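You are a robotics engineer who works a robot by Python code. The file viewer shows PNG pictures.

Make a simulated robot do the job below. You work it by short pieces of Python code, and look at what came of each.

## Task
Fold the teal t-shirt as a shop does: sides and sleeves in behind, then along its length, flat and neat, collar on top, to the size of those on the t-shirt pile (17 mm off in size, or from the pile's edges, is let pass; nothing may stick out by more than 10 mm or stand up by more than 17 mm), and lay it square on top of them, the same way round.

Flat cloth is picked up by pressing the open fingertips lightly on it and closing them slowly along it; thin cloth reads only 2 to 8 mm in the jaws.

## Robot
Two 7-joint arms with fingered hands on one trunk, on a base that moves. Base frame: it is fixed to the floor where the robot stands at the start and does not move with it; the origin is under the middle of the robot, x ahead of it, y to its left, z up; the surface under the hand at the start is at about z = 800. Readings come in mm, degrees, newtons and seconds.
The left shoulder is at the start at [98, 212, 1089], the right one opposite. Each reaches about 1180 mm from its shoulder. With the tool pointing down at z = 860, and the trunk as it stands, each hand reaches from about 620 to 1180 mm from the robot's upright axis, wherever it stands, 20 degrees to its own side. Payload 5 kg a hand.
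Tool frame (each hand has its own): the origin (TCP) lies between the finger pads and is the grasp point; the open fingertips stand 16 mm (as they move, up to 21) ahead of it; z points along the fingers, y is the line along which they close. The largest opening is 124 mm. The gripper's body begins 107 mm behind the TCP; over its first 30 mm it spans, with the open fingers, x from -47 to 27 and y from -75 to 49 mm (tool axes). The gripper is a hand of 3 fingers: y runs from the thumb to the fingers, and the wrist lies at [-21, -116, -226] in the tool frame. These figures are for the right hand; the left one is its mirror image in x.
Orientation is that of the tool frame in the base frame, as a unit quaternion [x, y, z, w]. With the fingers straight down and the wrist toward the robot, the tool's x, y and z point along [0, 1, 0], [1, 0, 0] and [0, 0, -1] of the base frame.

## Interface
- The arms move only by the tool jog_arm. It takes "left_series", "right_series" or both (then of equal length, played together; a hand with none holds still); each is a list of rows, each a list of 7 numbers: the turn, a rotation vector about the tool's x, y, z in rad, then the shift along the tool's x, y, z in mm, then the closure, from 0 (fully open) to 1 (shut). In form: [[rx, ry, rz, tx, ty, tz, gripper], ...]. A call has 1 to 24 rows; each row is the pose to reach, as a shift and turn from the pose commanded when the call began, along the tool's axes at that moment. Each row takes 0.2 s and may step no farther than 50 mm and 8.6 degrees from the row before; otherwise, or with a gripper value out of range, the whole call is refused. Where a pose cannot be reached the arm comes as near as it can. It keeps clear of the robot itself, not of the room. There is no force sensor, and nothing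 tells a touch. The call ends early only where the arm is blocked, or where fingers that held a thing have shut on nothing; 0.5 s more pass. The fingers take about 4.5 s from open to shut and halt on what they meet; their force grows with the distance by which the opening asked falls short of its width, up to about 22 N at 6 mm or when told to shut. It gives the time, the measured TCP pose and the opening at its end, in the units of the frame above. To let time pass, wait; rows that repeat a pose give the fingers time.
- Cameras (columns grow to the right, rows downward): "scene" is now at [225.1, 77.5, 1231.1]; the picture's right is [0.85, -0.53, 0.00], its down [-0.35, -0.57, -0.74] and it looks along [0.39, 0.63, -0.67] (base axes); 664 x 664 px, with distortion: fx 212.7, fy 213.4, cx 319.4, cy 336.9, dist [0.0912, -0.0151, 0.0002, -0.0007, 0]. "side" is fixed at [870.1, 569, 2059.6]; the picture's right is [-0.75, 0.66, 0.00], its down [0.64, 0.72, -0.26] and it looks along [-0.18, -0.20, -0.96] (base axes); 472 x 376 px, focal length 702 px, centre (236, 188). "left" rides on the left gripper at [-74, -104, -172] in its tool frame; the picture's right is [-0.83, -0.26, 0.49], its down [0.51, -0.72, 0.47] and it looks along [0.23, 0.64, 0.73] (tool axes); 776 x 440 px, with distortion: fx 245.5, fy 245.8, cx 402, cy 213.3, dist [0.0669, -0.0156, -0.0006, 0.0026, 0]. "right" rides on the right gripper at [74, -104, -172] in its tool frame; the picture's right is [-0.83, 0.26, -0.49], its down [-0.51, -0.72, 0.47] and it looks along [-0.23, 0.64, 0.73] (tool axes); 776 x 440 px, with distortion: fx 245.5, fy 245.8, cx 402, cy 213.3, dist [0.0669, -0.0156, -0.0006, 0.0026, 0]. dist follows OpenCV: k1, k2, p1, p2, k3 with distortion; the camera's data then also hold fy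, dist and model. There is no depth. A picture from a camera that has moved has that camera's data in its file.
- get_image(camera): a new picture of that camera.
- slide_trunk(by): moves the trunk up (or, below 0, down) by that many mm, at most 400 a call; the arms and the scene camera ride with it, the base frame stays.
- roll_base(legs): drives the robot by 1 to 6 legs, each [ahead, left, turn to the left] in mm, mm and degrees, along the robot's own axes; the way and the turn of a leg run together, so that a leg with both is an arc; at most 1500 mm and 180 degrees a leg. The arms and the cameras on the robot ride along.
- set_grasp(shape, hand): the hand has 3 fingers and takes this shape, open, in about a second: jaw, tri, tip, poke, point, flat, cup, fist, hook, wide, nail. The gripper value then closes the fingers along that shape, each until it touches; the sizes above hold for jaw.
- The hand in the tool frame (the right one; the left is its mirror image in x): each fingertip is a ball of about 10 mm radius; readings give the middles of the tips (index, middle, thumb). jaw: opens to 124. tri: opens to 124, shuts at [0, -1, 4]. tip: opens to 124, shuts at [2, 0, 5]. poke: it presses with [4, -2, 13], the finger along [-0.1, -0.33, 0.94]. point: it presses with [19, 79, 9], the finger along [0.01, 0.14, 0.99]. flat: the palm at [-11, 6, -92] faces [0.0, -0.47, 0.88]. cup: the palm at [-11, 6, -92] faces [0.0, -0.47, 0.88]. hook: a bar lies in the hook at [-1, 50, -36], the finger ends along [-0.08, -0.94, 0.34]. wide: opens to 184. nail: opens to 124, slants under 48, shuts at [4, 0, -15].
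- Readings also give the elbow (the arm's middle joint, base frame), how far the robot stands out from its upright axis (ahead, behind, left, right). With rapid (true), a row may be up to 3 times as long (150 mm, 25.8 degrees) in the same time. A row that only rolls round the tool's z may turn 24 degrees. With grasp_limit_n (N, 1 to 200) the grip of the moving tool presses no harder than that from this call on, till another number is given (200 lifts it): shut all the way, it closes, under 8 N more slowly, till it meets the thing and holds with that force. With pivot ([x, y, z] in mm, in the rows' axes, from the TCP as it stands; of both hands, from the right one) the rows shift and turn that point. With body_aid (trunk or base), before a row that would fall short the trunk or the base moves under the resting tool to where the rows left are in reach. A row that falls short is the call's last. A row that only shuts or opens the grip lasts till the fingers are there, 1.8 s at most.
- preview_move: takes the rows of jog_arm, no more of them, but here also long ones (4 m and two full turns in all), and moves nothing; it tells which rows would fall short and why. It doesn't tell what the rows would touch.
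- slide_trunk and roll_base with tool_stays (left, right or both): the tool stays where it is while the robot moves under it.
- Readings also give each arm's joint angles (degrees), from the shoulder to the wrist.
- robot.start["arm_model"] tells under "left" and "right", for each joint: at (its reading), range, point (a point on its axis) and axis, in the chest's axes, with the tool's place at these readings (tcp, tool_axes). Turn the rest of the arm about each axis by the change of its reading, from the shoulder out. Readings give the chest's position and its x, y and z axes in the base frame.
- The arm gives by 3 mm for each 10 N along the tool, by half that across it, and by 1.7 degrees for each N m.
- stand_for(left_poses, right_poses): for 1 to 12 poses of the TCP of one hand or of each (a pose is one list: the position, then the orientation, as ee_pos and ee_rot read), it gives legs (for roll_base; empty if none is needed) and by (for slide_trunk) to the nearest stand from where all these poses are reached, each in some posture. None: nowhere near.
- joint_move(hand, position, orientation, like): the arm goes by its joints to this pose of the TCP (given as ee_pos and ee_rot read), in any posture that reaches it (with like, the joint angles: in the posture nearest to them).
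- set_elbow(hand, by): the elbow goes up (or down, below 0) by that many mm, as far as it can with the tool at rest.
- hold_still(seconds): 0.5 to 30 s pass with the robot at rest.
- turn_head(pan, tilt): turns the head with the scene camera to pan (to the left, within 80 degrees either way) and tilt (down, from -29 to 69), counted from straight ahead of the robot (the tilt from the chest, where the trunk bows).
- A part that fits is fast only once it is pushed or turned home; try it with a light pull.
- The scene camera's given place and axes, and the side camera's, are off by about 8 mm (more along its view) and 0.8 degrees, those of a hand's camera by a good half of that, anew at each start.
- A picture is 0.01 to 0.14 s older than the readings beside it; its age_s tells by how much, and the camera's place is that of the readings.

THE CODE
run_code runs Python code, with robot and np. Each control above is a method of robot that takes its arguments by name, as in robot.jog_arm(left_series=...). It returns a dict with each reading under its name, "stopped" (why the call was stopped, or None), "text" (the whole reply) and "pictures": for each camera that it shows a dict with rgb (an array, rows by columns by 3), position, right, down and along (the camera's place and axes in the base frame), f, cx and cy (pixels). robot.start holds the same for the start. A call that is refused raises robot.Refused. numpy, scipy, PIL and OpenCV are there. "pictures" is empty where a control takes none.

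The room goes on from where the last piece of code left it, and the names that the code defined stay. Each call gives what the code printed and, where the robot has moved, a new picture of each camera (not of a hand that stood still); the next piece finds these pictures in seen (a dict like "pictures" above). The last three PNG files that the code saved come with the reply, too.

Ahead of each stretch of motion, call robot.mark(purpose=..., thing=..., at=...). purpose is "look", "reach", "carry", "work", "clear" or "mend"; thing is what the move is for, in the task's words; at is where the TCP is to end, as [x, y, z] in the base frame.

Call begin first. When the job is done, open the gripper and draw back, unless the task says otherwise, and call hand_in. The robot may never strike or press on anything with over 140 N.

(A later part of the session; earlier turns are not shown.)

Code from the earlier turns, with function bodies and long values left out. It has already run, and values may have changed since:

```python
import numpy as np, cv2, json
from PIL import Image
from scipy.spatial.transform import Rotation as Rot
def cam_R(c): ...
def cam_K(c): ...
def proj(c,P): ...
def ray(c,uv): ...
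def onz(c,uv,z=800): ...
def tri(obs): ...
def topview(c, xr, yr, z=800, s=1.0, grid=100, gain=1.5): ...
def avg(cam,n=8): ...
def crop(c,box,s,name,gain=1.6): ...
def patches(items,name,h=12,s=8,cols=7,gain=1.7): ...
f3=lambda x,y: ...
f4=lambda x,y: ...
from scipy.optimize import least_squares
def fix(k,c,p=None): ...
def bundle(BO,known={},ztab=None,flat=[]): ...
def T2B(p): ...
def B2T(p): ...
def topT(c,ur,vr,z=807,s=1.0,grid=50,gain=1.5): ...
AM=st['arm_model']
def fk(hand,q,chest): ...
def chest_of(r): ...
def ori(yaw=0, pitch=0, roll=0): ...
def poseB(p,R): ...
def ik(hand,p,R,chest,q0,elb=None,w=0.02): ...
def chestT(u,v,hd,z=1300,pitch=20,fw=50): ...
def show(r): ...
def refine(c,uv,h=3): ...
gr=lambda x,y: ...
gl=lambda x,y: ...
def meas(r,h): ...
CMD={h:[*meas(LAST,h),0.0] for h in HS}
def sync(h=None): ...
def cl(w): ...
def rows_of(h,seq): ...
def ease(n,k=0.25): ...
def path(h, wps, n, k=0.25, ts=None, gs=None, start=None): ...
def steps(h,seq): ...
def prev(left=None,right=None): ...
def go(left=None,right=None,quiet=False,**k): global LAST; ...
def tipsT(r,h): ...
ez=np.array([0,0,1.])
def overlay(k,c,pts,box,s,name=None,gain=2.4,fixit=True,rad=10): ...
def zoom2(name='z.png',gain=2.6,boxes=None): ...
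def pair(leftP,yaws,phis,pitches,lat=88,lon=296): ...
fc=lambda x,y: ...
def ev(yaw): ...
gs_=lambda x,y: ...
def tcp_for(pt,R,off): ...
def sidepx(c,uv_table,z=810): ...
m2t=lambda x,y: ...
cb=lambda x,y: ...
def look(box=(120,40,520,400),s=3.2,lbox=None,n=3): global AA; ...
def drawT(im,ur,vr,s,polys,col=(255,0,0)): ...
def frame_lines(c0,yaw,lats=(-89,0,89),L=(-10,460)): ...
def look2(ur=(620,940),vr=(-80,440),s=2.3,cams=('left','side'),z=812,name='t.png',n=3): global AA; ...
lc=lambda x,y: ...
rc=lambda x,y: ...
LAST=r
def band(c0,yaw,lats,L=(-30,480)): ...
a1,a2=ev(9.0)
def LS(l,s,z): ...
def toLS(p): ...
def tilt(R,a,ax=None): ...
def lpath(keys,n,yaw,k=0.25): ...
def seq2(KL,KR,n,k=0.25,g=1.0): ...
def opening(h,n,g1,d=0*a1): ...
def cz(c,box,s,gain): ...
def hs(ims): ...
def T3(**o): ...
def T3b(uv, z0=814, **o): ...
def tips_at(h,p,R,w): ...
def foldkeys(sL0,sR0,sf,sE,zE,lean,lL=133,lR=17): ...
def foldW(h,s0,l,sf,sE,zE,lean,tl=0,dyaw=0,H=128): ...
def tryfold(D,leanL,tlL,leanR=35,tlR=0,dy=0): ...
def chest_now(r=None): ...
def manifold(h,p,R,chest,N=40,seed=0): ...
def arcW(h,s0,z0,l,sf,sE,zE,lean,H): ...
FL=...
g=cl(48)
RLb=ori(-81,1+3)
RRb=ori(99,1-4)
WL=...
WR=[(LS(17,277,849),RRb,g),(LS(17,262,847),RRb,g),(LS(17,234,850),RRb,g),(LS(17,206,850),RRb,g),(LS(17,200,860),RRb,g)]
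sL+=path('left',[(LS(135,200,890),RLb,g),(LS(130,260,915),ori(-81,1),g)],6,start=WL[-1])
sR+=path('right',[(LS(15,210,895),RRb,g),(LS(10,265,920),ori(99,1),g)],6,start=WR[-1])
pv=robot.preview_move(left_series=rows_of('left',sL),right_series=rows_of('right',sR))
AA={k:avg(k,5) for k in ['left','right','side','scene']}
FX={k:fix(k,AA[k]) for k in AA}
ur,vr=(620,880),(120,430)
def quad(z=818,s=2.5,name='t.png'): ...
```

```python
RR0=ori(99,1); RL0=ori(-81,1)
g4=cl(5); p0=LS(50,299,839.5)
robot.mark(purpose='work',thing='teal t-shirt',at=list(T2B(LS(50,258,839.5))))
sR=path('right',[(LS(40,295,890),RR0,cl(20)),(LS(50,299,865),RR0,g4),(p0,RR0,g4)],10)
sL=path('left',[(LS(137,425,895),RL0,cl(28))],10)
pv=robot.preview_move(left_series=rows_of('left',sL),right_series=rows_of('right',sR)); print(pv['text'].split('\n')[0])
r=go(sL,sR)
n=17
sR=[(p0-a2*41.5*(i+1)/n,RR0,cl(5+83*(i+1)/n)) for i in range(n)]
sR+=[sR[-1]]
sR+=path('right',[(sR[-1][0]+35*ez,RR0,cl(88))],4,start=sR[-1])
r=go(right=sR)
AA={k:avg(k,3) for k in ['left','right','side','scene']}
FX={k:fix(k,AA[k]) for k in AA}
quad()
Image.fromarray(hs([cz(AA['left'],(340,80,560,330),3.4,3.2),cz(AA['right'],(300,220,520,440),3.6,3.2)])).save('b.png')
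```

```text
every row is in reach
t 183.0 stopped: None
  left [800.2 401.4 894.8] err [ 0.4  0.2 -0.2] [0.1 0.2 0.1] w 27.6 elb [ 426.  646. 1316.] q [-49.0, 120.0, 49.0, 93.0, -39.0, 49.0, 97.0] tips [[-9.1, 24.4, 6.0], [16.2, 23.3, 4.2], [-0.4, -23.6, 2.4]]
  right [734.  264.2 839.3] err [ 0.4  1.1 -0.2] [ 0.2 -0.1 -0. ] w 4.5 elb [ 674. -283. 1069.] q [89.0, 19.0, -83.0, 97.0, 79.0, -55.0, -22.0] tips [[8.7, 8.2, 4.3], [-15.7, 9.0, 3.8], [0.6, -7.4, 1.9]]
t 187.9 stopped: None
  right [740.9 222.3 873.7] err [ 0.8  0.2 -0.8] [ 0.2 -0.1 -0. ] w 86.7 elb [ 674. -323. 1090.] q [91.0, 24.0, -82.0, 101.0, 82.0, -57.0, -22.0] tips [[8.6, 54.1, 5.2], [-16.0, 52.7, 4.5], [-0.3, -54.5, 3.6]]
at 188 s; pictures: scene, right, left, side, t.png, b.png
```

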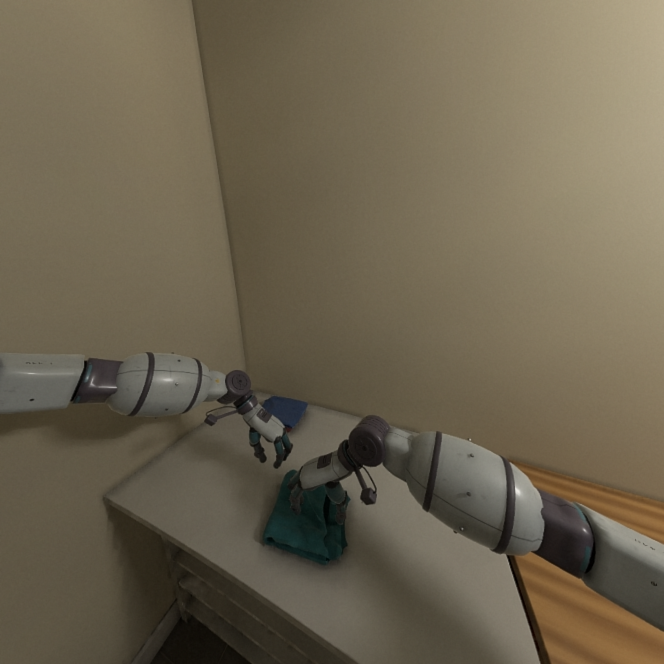

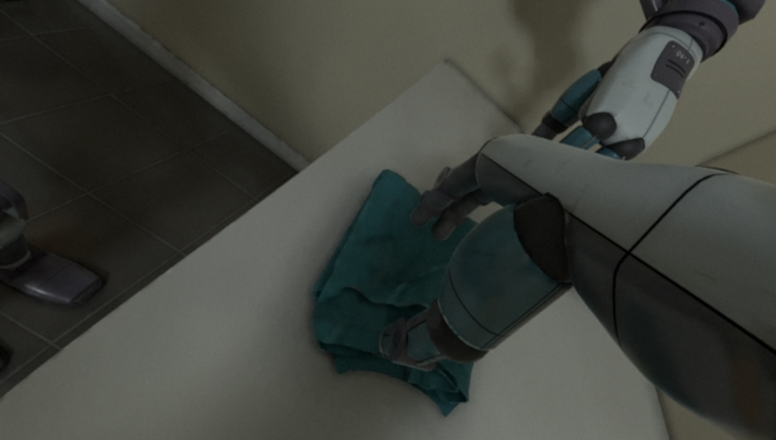

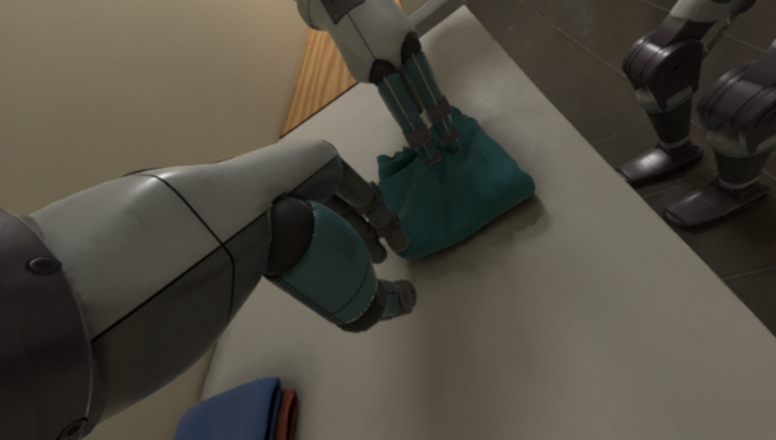

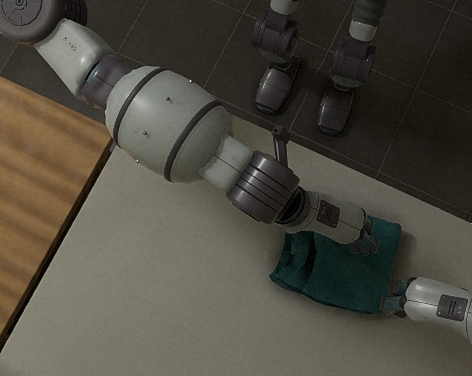

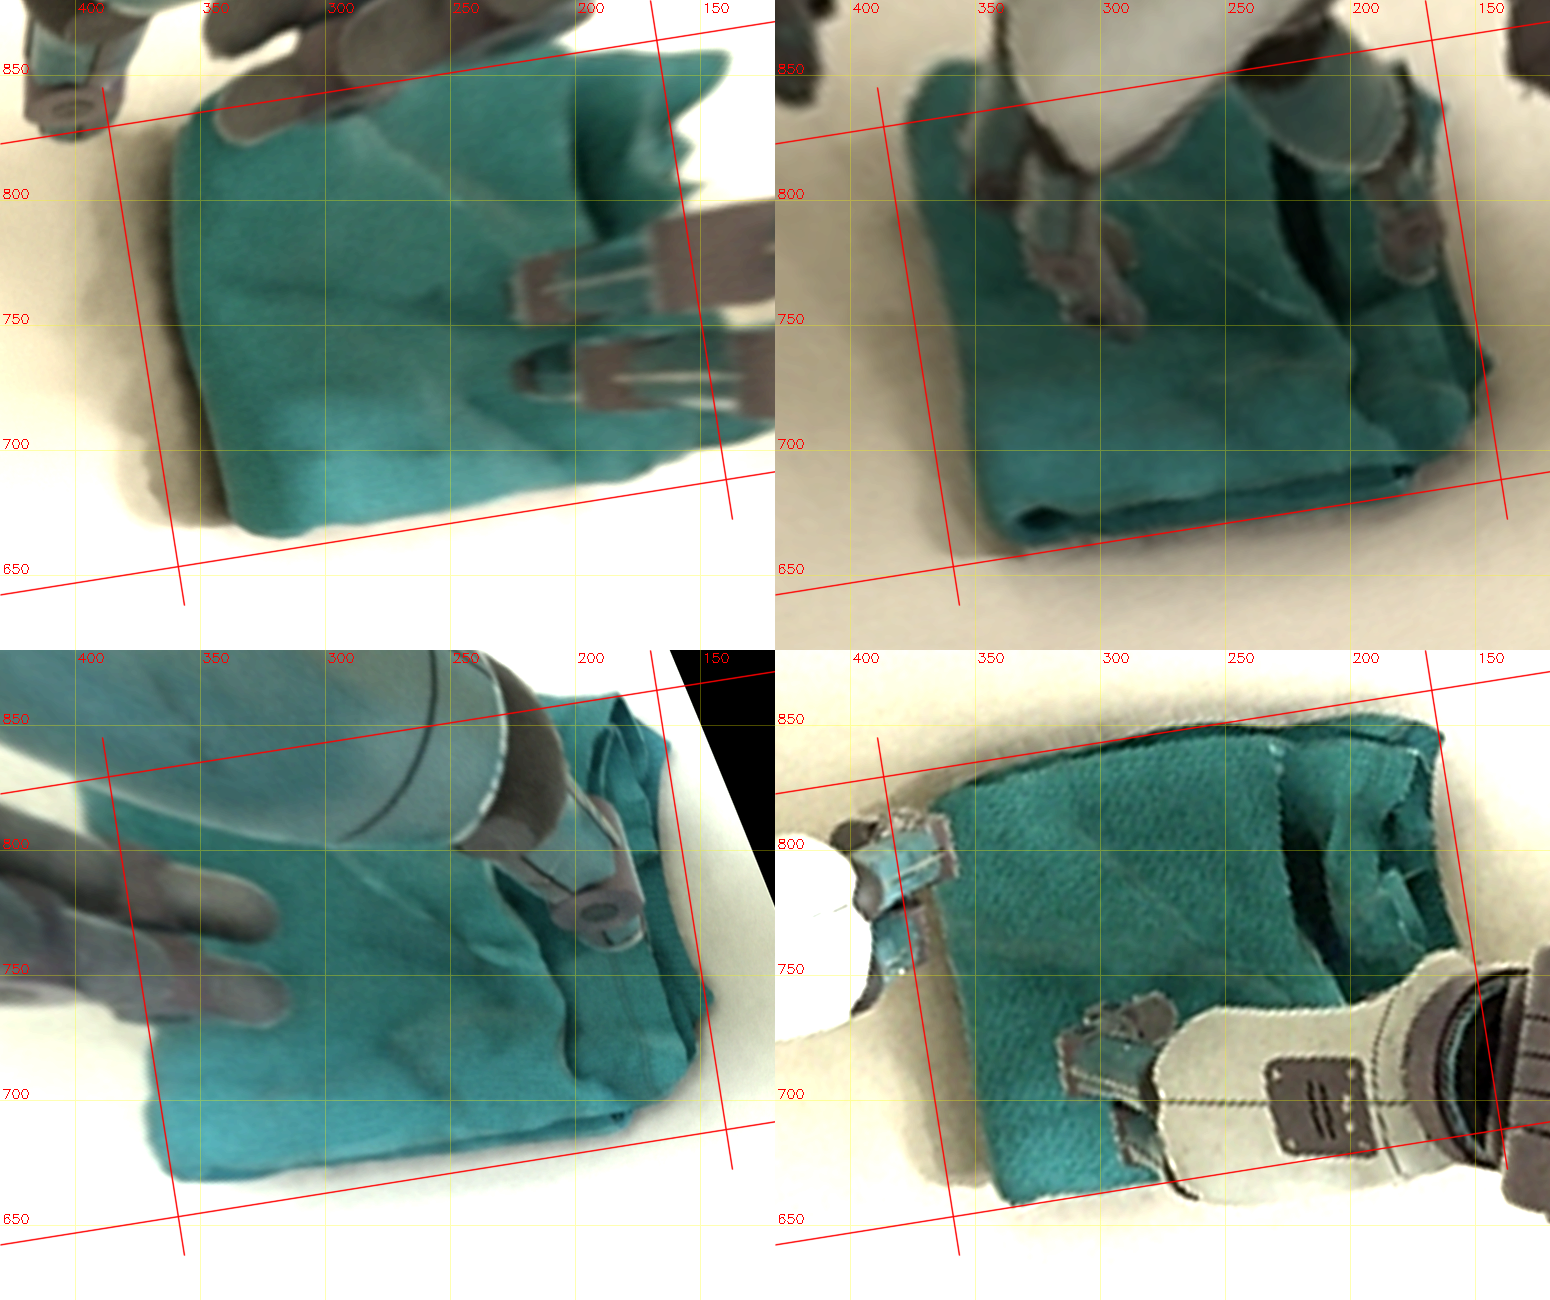

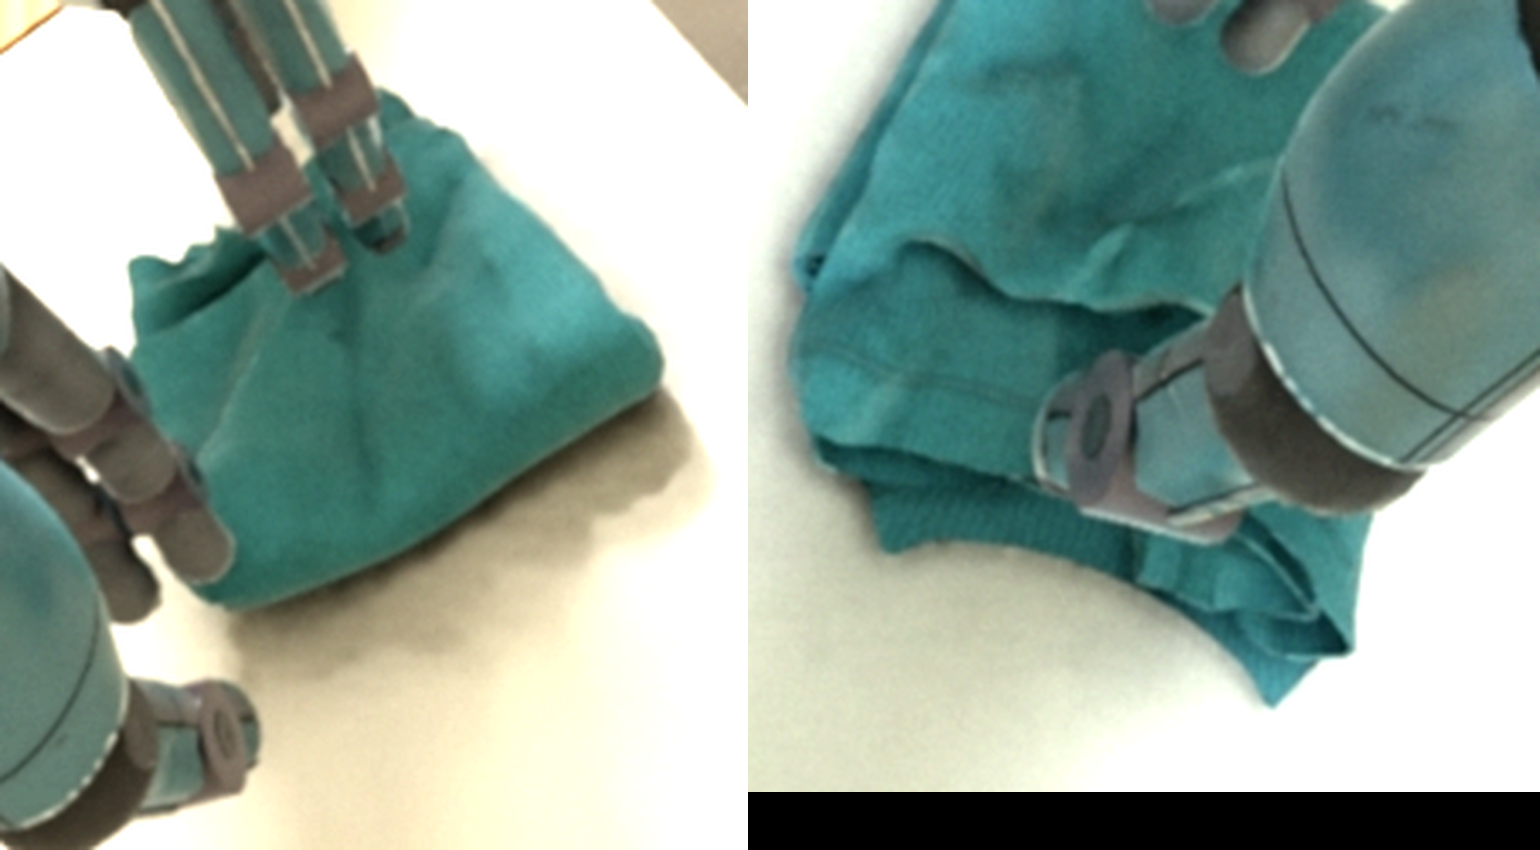

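```python
lL,lR=130,22
g68=cl(68)
pL=LS(lL,378,832); pR=LS(lR,378,836)
robot.mark(purpose='work',thing='teal t-shirt',at=list(T2B(LS(lL,401,832))))
sL=path('left',[(LS(lL,381,878),RL0,g68),(LS(lL,378,858),RL0,g68),(pL,RL0,g68)],12,ts=[0,0.55,0.75,1])
sR=path('right',[(LS(36,320,895),RR0,cl(76)),(LS(lR,375,884),RR0,g68),(LS(lR,378,862),RR0,g68),(pR,RR0,g68)],12,ts=[0,0.3,0.55,0.75,1])
n=10
sL+=[(pL+a2*22.5*(i+1)/n,RL0,cl(68-45*(i+1)/n)) for i in range(n)]; sR+=[(pR+a2*22.5*(i+1)/n,RR0,cl(68-45*(i+1)/n)) for i in range(n)]
sL+=[sL[-1]]; sR+=[sR[-1]]
print(steps('left',sL),steps('right',sR))
pv=robot.preview_move(left_series=rows_of('left',sL),right_series=rows_of('right',sR)); print(pv['text'].split('\n')[0])
if 'every row' in pv['text']:
    r=go(sL,sR)
    AA={k:avg(k,3) for k in ['left','right','side','scene']}
    FX={k:fix(k,AA[k]) for k in AA}
    ur,vr=(620,880),(120,430); quad()
    Image.fromarray(hs([cz(AA['left'],(320,80,560,340),3.2,3.2),cz(AA['right'],(300,200,520,440),3.5,3.2)])).save('b.png')
```

```text
(np.float64(11.1), np.float64(0.0)) (np.float64(27.5), np.float64(0.0))
every row is in reach
t 193.0 stopped: None
  left [796.8 375.4 831.6] err [ 0.  -0.5 -0.4] [0.1 0.3 0.2] w 22.2 elb [ 455.  631. 1299.] q [-54.0, 124.0, 46.0, 93.0, -37.0, 42.0, 94.0] tips [[-7.7, 13.9, 2.9], [16.0, 16.8, 2.3], [-0.9, -8.1, -1.0]]
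  right [690.5 359.4 836.1] err [0.4 0.4 0.1] [ 0.1 -0.1 -0. ] w 21.9 elb [ 680. -196. 1064.] q [90.0, 9.0, -86.0, 92.0, 74.0, -54.0, -14.0] tips [[8.2, 10.7, 1.8], [-16.3, 14.6, 2.3], [0.6, -9.1, 0.4]]
at 194 s; pictures: scene, right, left, side, t.png, b.png
```

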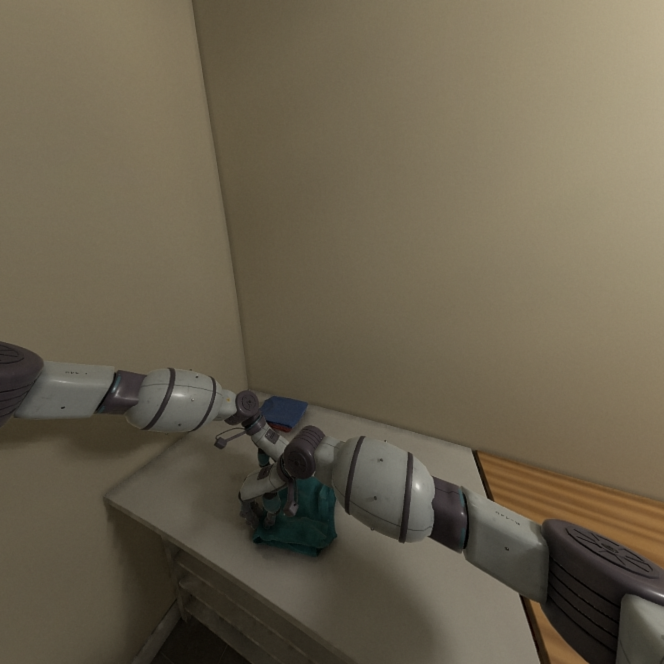

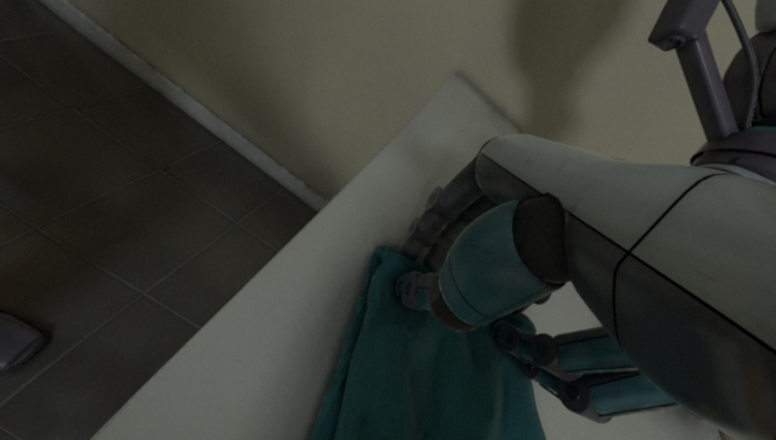

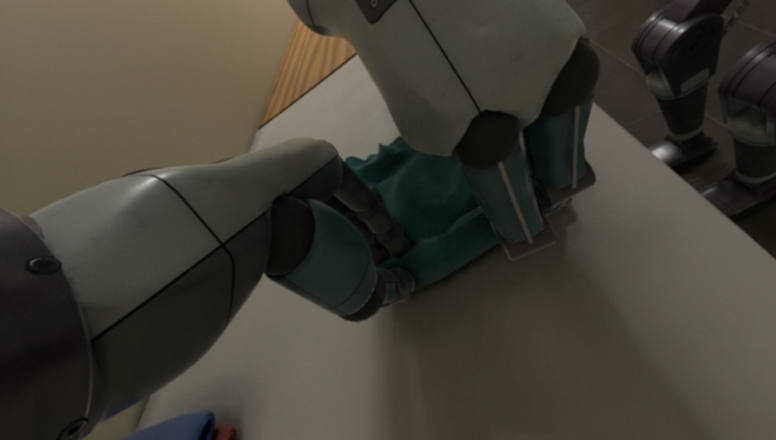

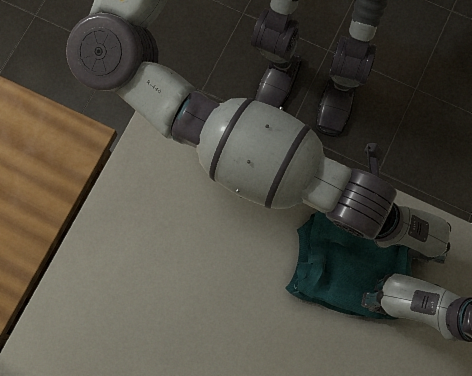

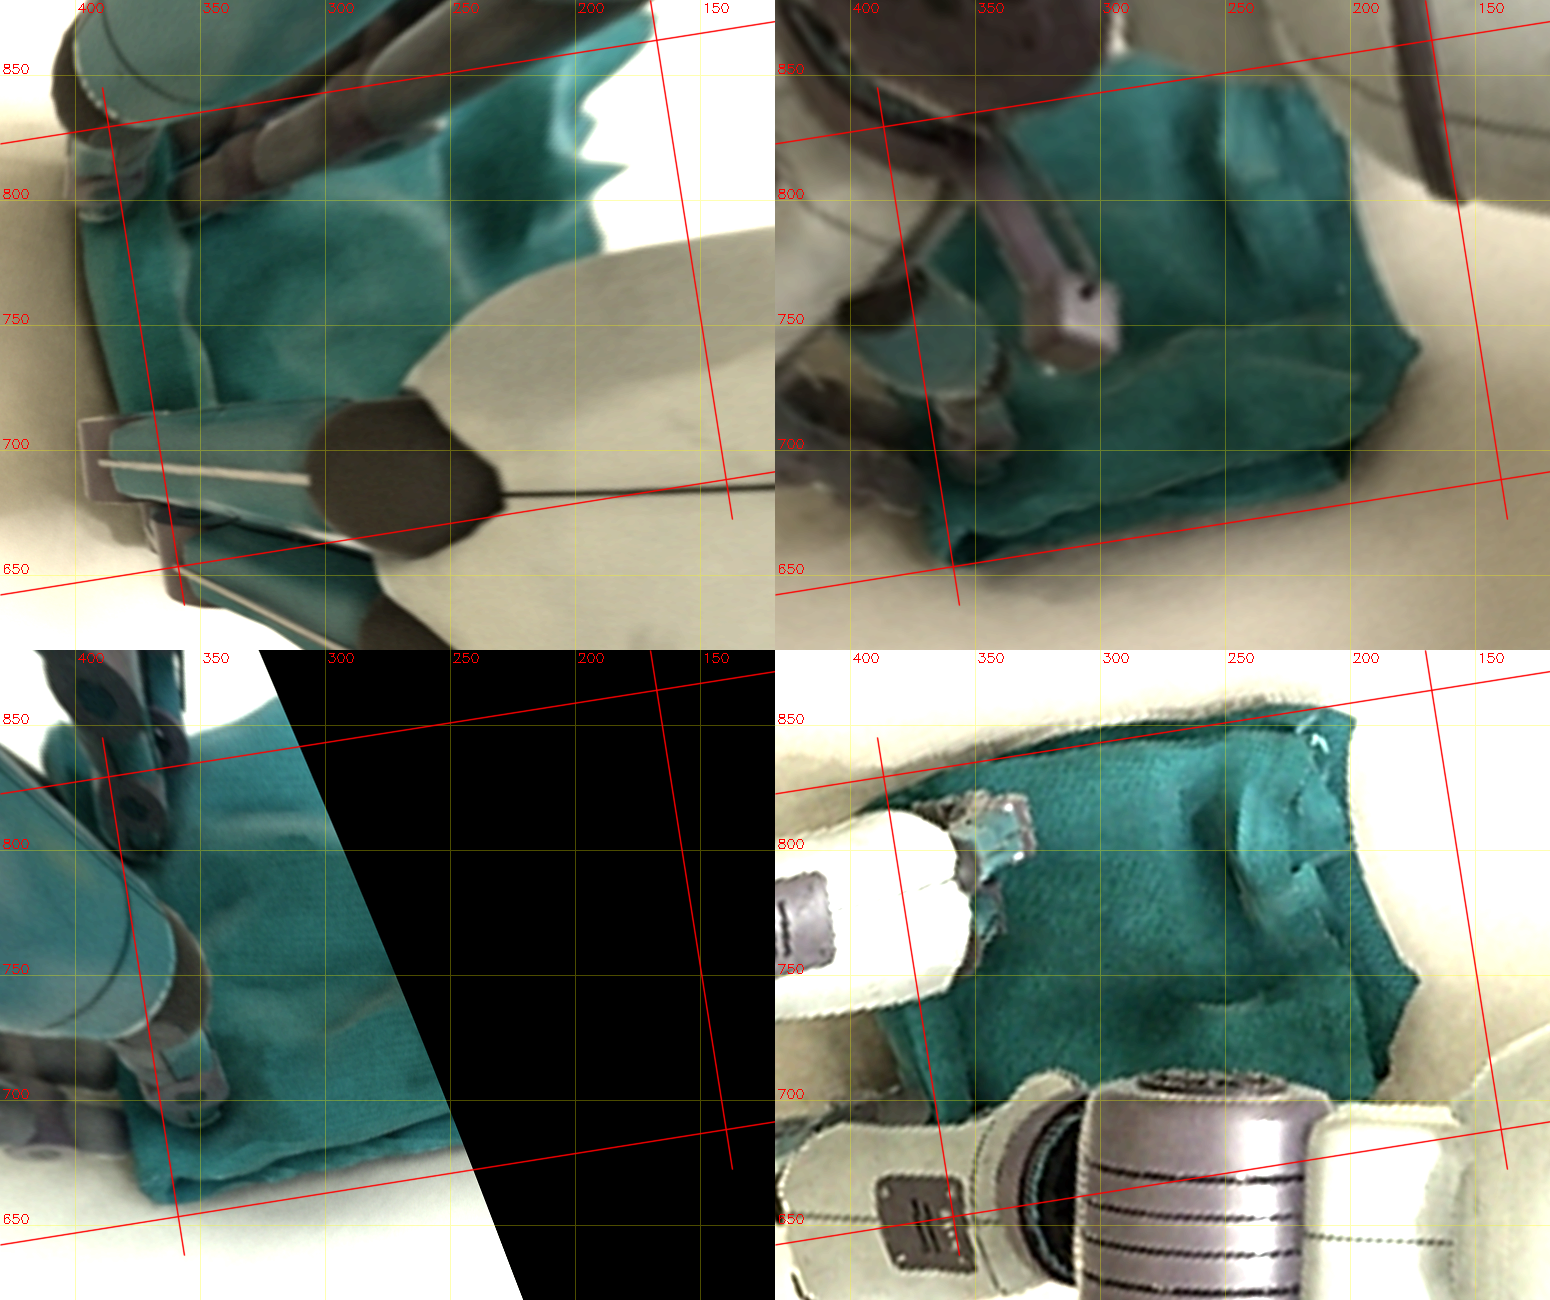

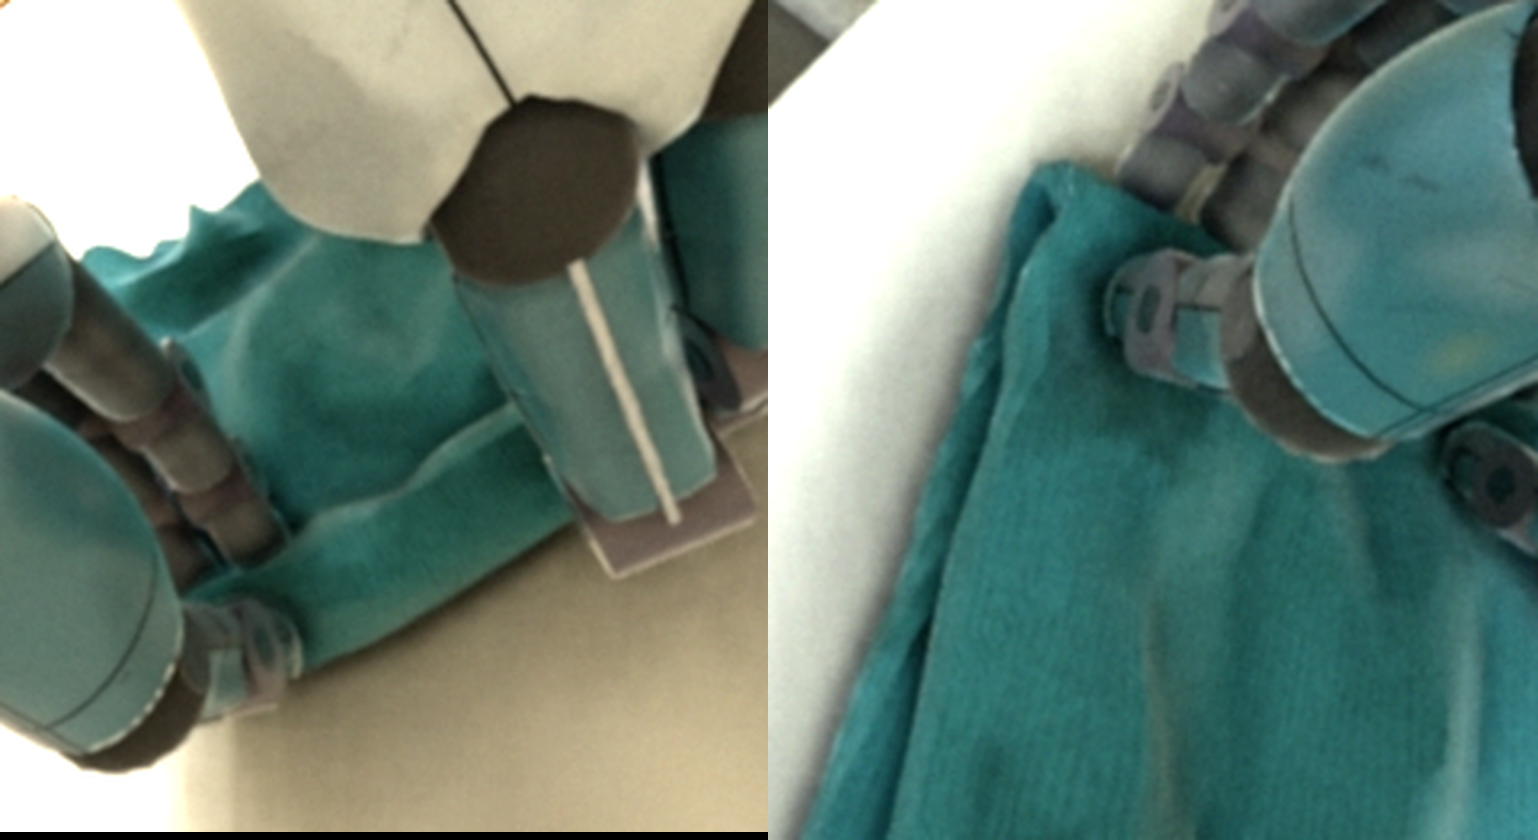

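```python
r0=robot.get_image(camera='side')
print({k:v for k,v in r0.items() if 'width' in k or 'tips' in k or k=='t' or 'chest' in k or 'heading' in k})
CH=chest_now(); bx,by,bh=LAST['robot x, y, heading']; b0=B2T(np.array([bx,by,0.])); h0=bh-22.7
print('base',b0,h0,'chest',CH[0])
def chest_at(u,v,hd):
    Rz=Rot.from_euler('z',hd-h0,degrees=True).as_matrix()
    return np.array([u,v,0])+Rz@(CH[0]-b0),Rz@CH[1]
def HP(h,yaw,lean,tl):
    b1,b2=ev(yaw)
    return tilt(ori(yaw-90,1-lean) if h=='left' else ori(yaw+90,1+lean),tl,b2)
def keyposes(h):
    u=1143 if h=='left' else 1035; v0=4 if h=='left' else -2
    return [(np.array([u-13,705+v0,1075.]),HP(h,3,28,12)),(np.array([u-8,610+v0,1010.]),HP(h,3,35,12)),(np.array([u,465+v0,862.]),HP(h,3,40,12)),(np.array([u+2,425+v0,865.]),HP(h,3,30,12))]
def ikm(h,p,R,ch,q0,m=6):
    lo,hi=np.array(AM[h]['range']).T; lo=lo+m; hi=hi-m
    def res(q):
        P,RR,pts=fk(h,q,ch); return np.r_[P-p,Rot.from_matrix(RR@R.T).as_rotvec()*300,(q-q0)*0.01]
    s=least_squares(res,np.clip(q0,lo+.5,hi-.5),bounds=(lo,hi),max_nfev=60)
    return s.x,np.linalg.norm(s.fun[:6]),fk(h,s.x,ch)[2]
for (u,v,hd) in [(260,150,5),(300,150,5),(300,100,5),(300,200,-5),(300,200,5),(260,200,0),(260,250,-8),(330,120,5)]:
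    ch=chest_at(u,v,hd); out=[]
    for h in ['left','right']:
        q=np.array(LAST[h+'_joint angles'])
        for p,R in keyposes(h):
            q,e,pts=ikm(h,p,R,ch,q); out.append((round(e),round(q[3])))
    print((u,v,hd),out)
```

```text
{}
base [162.21047087   7.3731364    0.        ] 5.5 chest [ 207.25279373   10.10244966 1274.3       ]
(260, 150, 5) [(0, 50), (0, 61), (76, 81), (73, 81), (0, 45), (0, 60), (0, 63), (0, 70)]
(300, 150, 5) [(0, 61), (0, 71), (51, 83), (47, 83), (0, 55), (0, 68), (0, 72), (0, 78)]
(300, 100, 5) [(0, 55), (0, 68), (32, 79), (28, 78), (1, 44), (0, 61), (0, 67), (0, 74)]
(300, 200, -5) [(0, 74), (0, 81), (0, 80), (0, 81), (0, 54), (0, 66), (0, 67), (0, 74)]
(300, 200, 5) [(0, 66), (0, 74), (72, 87), (68, 87), (0, 65), (0, 75), (0, 75), (0, 82)]
(260, 200, 0) [(0, 60), (0, 69), (53, 80), (49, 80), (0, 49), (0, 61), (0, 62), (0, 69)]
(260, 250, -8) [(0, 71), (0, 77), (8, 76), (3, 75), (0, 49), (0, 59), (0, 58), (0, 65)]
(330, 120, 5) [(0, 65), (0, 76), (20, 82), (16, 82), (0, 56), (0, 70), (0, 75), (0, 81)]
at 194 s; pictures: none, as the robot has not moved
```

```python
print(r0.keys())
AA={k:avg(k,3) for k in ['left','right','side','scene']}
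FX={k:fix(k,AA[k]) for k in AA}
Image.fromarray(hs([cz(AA['side'],(230,0,420,170),4,2.5),cz(AA['right'],(0,200,200,440),3,3.5)])).save('a.png')
for uv in [(268,112),(330,133)]: print(B2T(onz(FX['side'],np.array(uv),30)).round(0))
for uv in [(281,62),(358,72)]:
    for z in (400,500): print(z,B2T(onz(FX['side'],np.array(uv),z)).round(0))
for (u,v,hd) in [(280,200,-8),(290,200,-7),(280,220,-8),(270,200,-8),(290,220,-8),(280,180,-6)]:
    ch=chest_at(u,v,hd); out=[]
    for h in ['left','right']:
        q=np.array(LAST[h+'_joint angles'])
        for p,R in keyposes(h):
            q,e,pts=ikm(h,p,R,ch,q); out.append((round(e),round(q[3]),int(pts[3][1])))
    print((u,v,hd),out)
```

```text
dict_keys(['stopped', 'text', 'taken', 'pictures'])
[275. -70.  30.]
[255. 130.  30.]
400 [273. -51. 400.]
500 [318. -37. 500.]
400 [212. 138. 400.]
500 [261. 141. 500.]
(280, 200, -8) [(0, 71, 749), (0, 79, 698), (0, 78, 621), (0, 79, 637), (27, 55, 87), (0, 58, 25), (0, 59, -66), (0, 66, -110)]
(290, 200, -7) [(0, 73, 754), (0, 81, 702), (0, 80, 630), (0, 80, 645), (15, 55, 96), (0, 61, 15), (0, 63, -77), (0, 70, -120)]
(280, 220, -8) [(0, 73, 764), (0, 80, 709), (0, 79, 639), (0, 79, 653), (12, 54, 107), (0, 61, 24), (0, 61, -64), (0, 68, -106)]
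(270, 200, -8) [(0, 69, 741), (0, 77, 691), (0, 76, 620), (0, 77, 635), (31, 54, 87), (0, 55, 33), (0, 56, -57), (0, 64, -102)]
(290, 220, -8) [(0, 75, 774), (0, 82, 720), (0, 81, 641), (0, 81, 656), (7, 54, 107), (0, 63, 17), (0, 63, -71), (0, 70, -114)]
(280, 180, -6) [(0, 68, 728), (0, 77, 680), (0, 77, 617), (0, 77, 631), (27, 54, 85), (0, 57, 21), (0, 59, -74), (0, 67, -119)]
at 194 s; pictures: a.png
```

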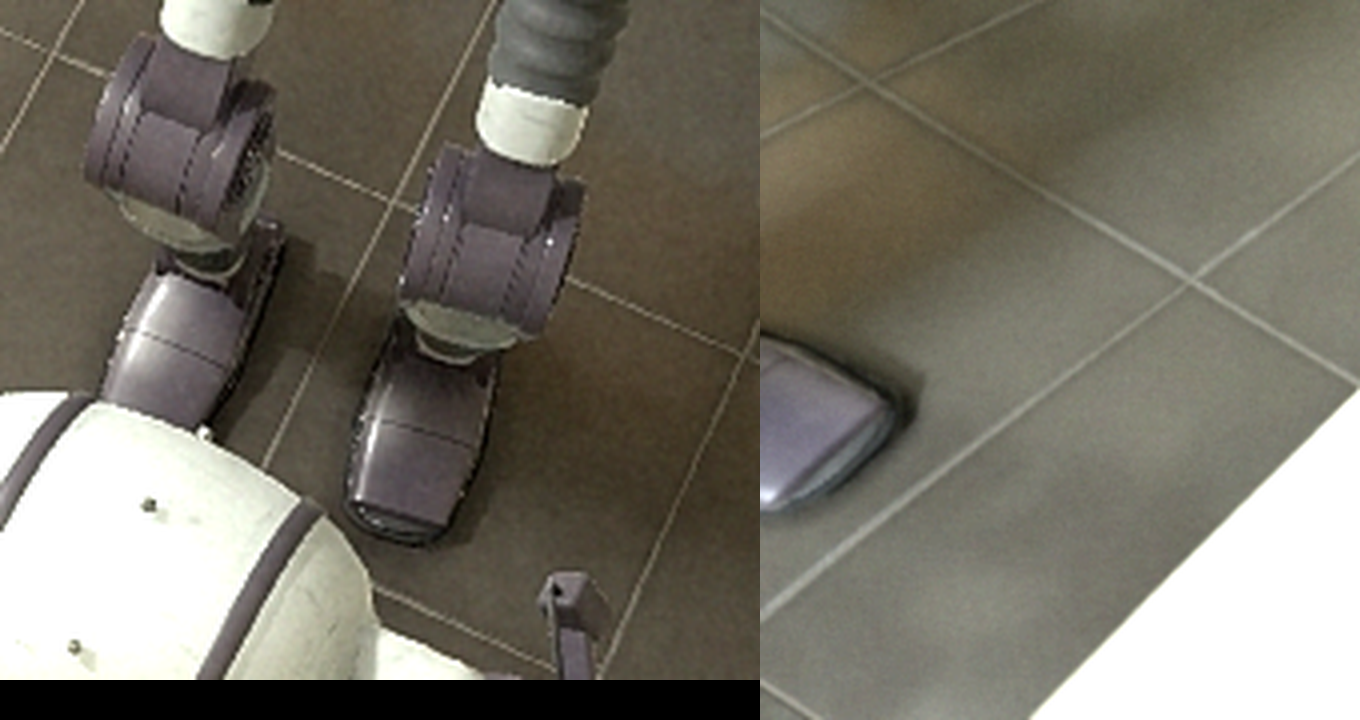

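```python
def elb_max(h,p,R,ch,q):
    _,_,pts=fk(h,q,ch); S,E,Wr=pts[1],pts[3],pts[5]
    ax=(Wr-S)/np.linalg.norm(Wr-S); c=S+ax*((E-S)@ax); rad=np.linalg.norm(E-c)
    return c[1]+rad*np.sqrt(1-ax[1]**2)
for (u,v,hd) in [(320,100,0),(320,130,-2),(320,160,-4),(340,100,0),(340,130,-2),(350,80,2),(350,60,3),(330,150,-5),(300,150,-3)]:
    ch=chest_at(u,v,hd); out=[]
    for h in ['left','right']:
        q=np.array(LAST[h+'_joint angles'])
        for p,R in keyposes(h):
            q,e,pts=ikm(h,p,R,ch,q); out.append((round(e),round(q[3]))+((int(elb_max(h,p,R,ch,q)),) if h=='left' else ()))
    print((u,v,hd),out)
```

```text
(320, 100, 0) [(0, 64, 704), (0, 76, 691), (0, 79, 628), (0, 80, 632), (29, 54), (0, 60), (0, 66), (0, 74)]
(320, 130, -2) [(0, 69, 736), (0, 79, 718), (0, 82, 650), (0, 82, 653), (20, 55), (0, 63), (0, 68), (0, 75)]
(320, 160, -4) [(0, 73, 766), (0, 83, 744), (0, 83, 670), (0, 84, 673), (11, 56), (0, 66), (0, 69), (0, 76)]
(340, 100, 0) [(0, 68, 717), (0, 80, 703), (0, 83, 641), (0, 84, 645), (23, 56), (0, 65), (0, 71), (0, 77)]
(340, 130, -2) [(0, 73, 748), (0, 83, 730), (0, 86, 662), (0, 86, 666), (13, 57), (0, 67), (0, 72), (0, 79)]
(350, 80, 2) [(0, 67, 701), (0, 79, 689), (0, 83, 632), (0, 84, 635), (21, 56), (0, 65), (0, 72), (0, 79)]
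(350, 60, 3) [(0, 63, 679), (0, 77, 671), (0, 82, 617), (0, 82, 620), (30, 55), (0, 63), (0, 71), (0, 78)]
(330, 150, -5) [(0, 75, 763), (0, 85, 743), (0, 86, 672), (0, 87, 675), (23, 59), (0, 65), (0, 69), (0, 76)]
(300, 150, -3) [(0, 67, 743), (0, 77, 722), (0, 78, 649), (0, 79, 653), (19, 53), (0, 61), (0, 64), (0, 72)]
at 194 s; pictures: none, as the robot has not moved
```

```python
YP=11.8
RLp=HP('left',YP,-7,12); RRp=HP('right',YP,-7,12)
pLp=LS(126,414,820.5); pRp=LS(21,407,824)
g25=cl(25)
robot.mark(purpose='reach',thing='teal t-shirt',at=list(T2B(pLp)))
pl,Rl,_=CMD['left']; pr,Rr,_=CMD['right']
sL=path('left',[(LS(128,404,850),HP('left',10.5,-3,6),g25),(LS(126,414,848),RLp,g25),(pLp,RLp,g25)],10,ts=[0,0.3,0.55,1])
sR=path('right',[(LS(21,402,853),HP('right',10.5,-3,6),g25),(LS(21,407,851),RRp,g25),(pRp,RRp,g25)],10,ts=[0,0.3,0.55,1])
print(steps('left',sL),steps('right',sR))
pv=robot.preview_move(left_series=rows_of('left',sL),right_series=rows_of('right',sR)); print(pv['text'].split('\n')[0])
if 'every row' in pv['text']:
    r=go(sL,sR)
    AA={k:avg(k,3) for k in ['left','right','side','scene']}
    FX={k:fix(k,AA[k]) for k in AA}
    quad()
    Image.fromarray(hs([cz(AA['left'],(350,170,550,340),4,3.2),cz(AA['right'],(320,200,520,370),4,3.2)])).save('b.png')
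```

```text
(np.float64(8.5), np.float64(3.5)) (np.float64(8.3), np.float64(3.5))
every row is in reach
t 196.2 stopped: None
  left [790.7 388.1 822.8] err [ 0.  -0.5  2.3] [-0.3 -0.1  0.2] w 22.5 elb [ 406.  658. 1290.] q [-54.0, 117.0, 44.0, 98.0, -25.0, 31.0, 73.0] tips [[-7.8, 20.9, 5.0], [16.6, 21.4, 5.4], [0.3, -22.8, 4.0]]
  right [687.8 365.4 824.3] err [-0.3  0.1  0.3] [-0.1  0.  -0. ] w 24.3 elb [ 686. -171. 1086.] q [92.0, 6.0, -92.0, 95.0, 59.0, -56.0, -7.0] tips [[8.9, 18.6, 4.1], [-15.5, 21.2, 4.4], [0.3, -18.2, 0.9]]
at 197 s; pictures: scene, right, left, side, t.png, b.png
```

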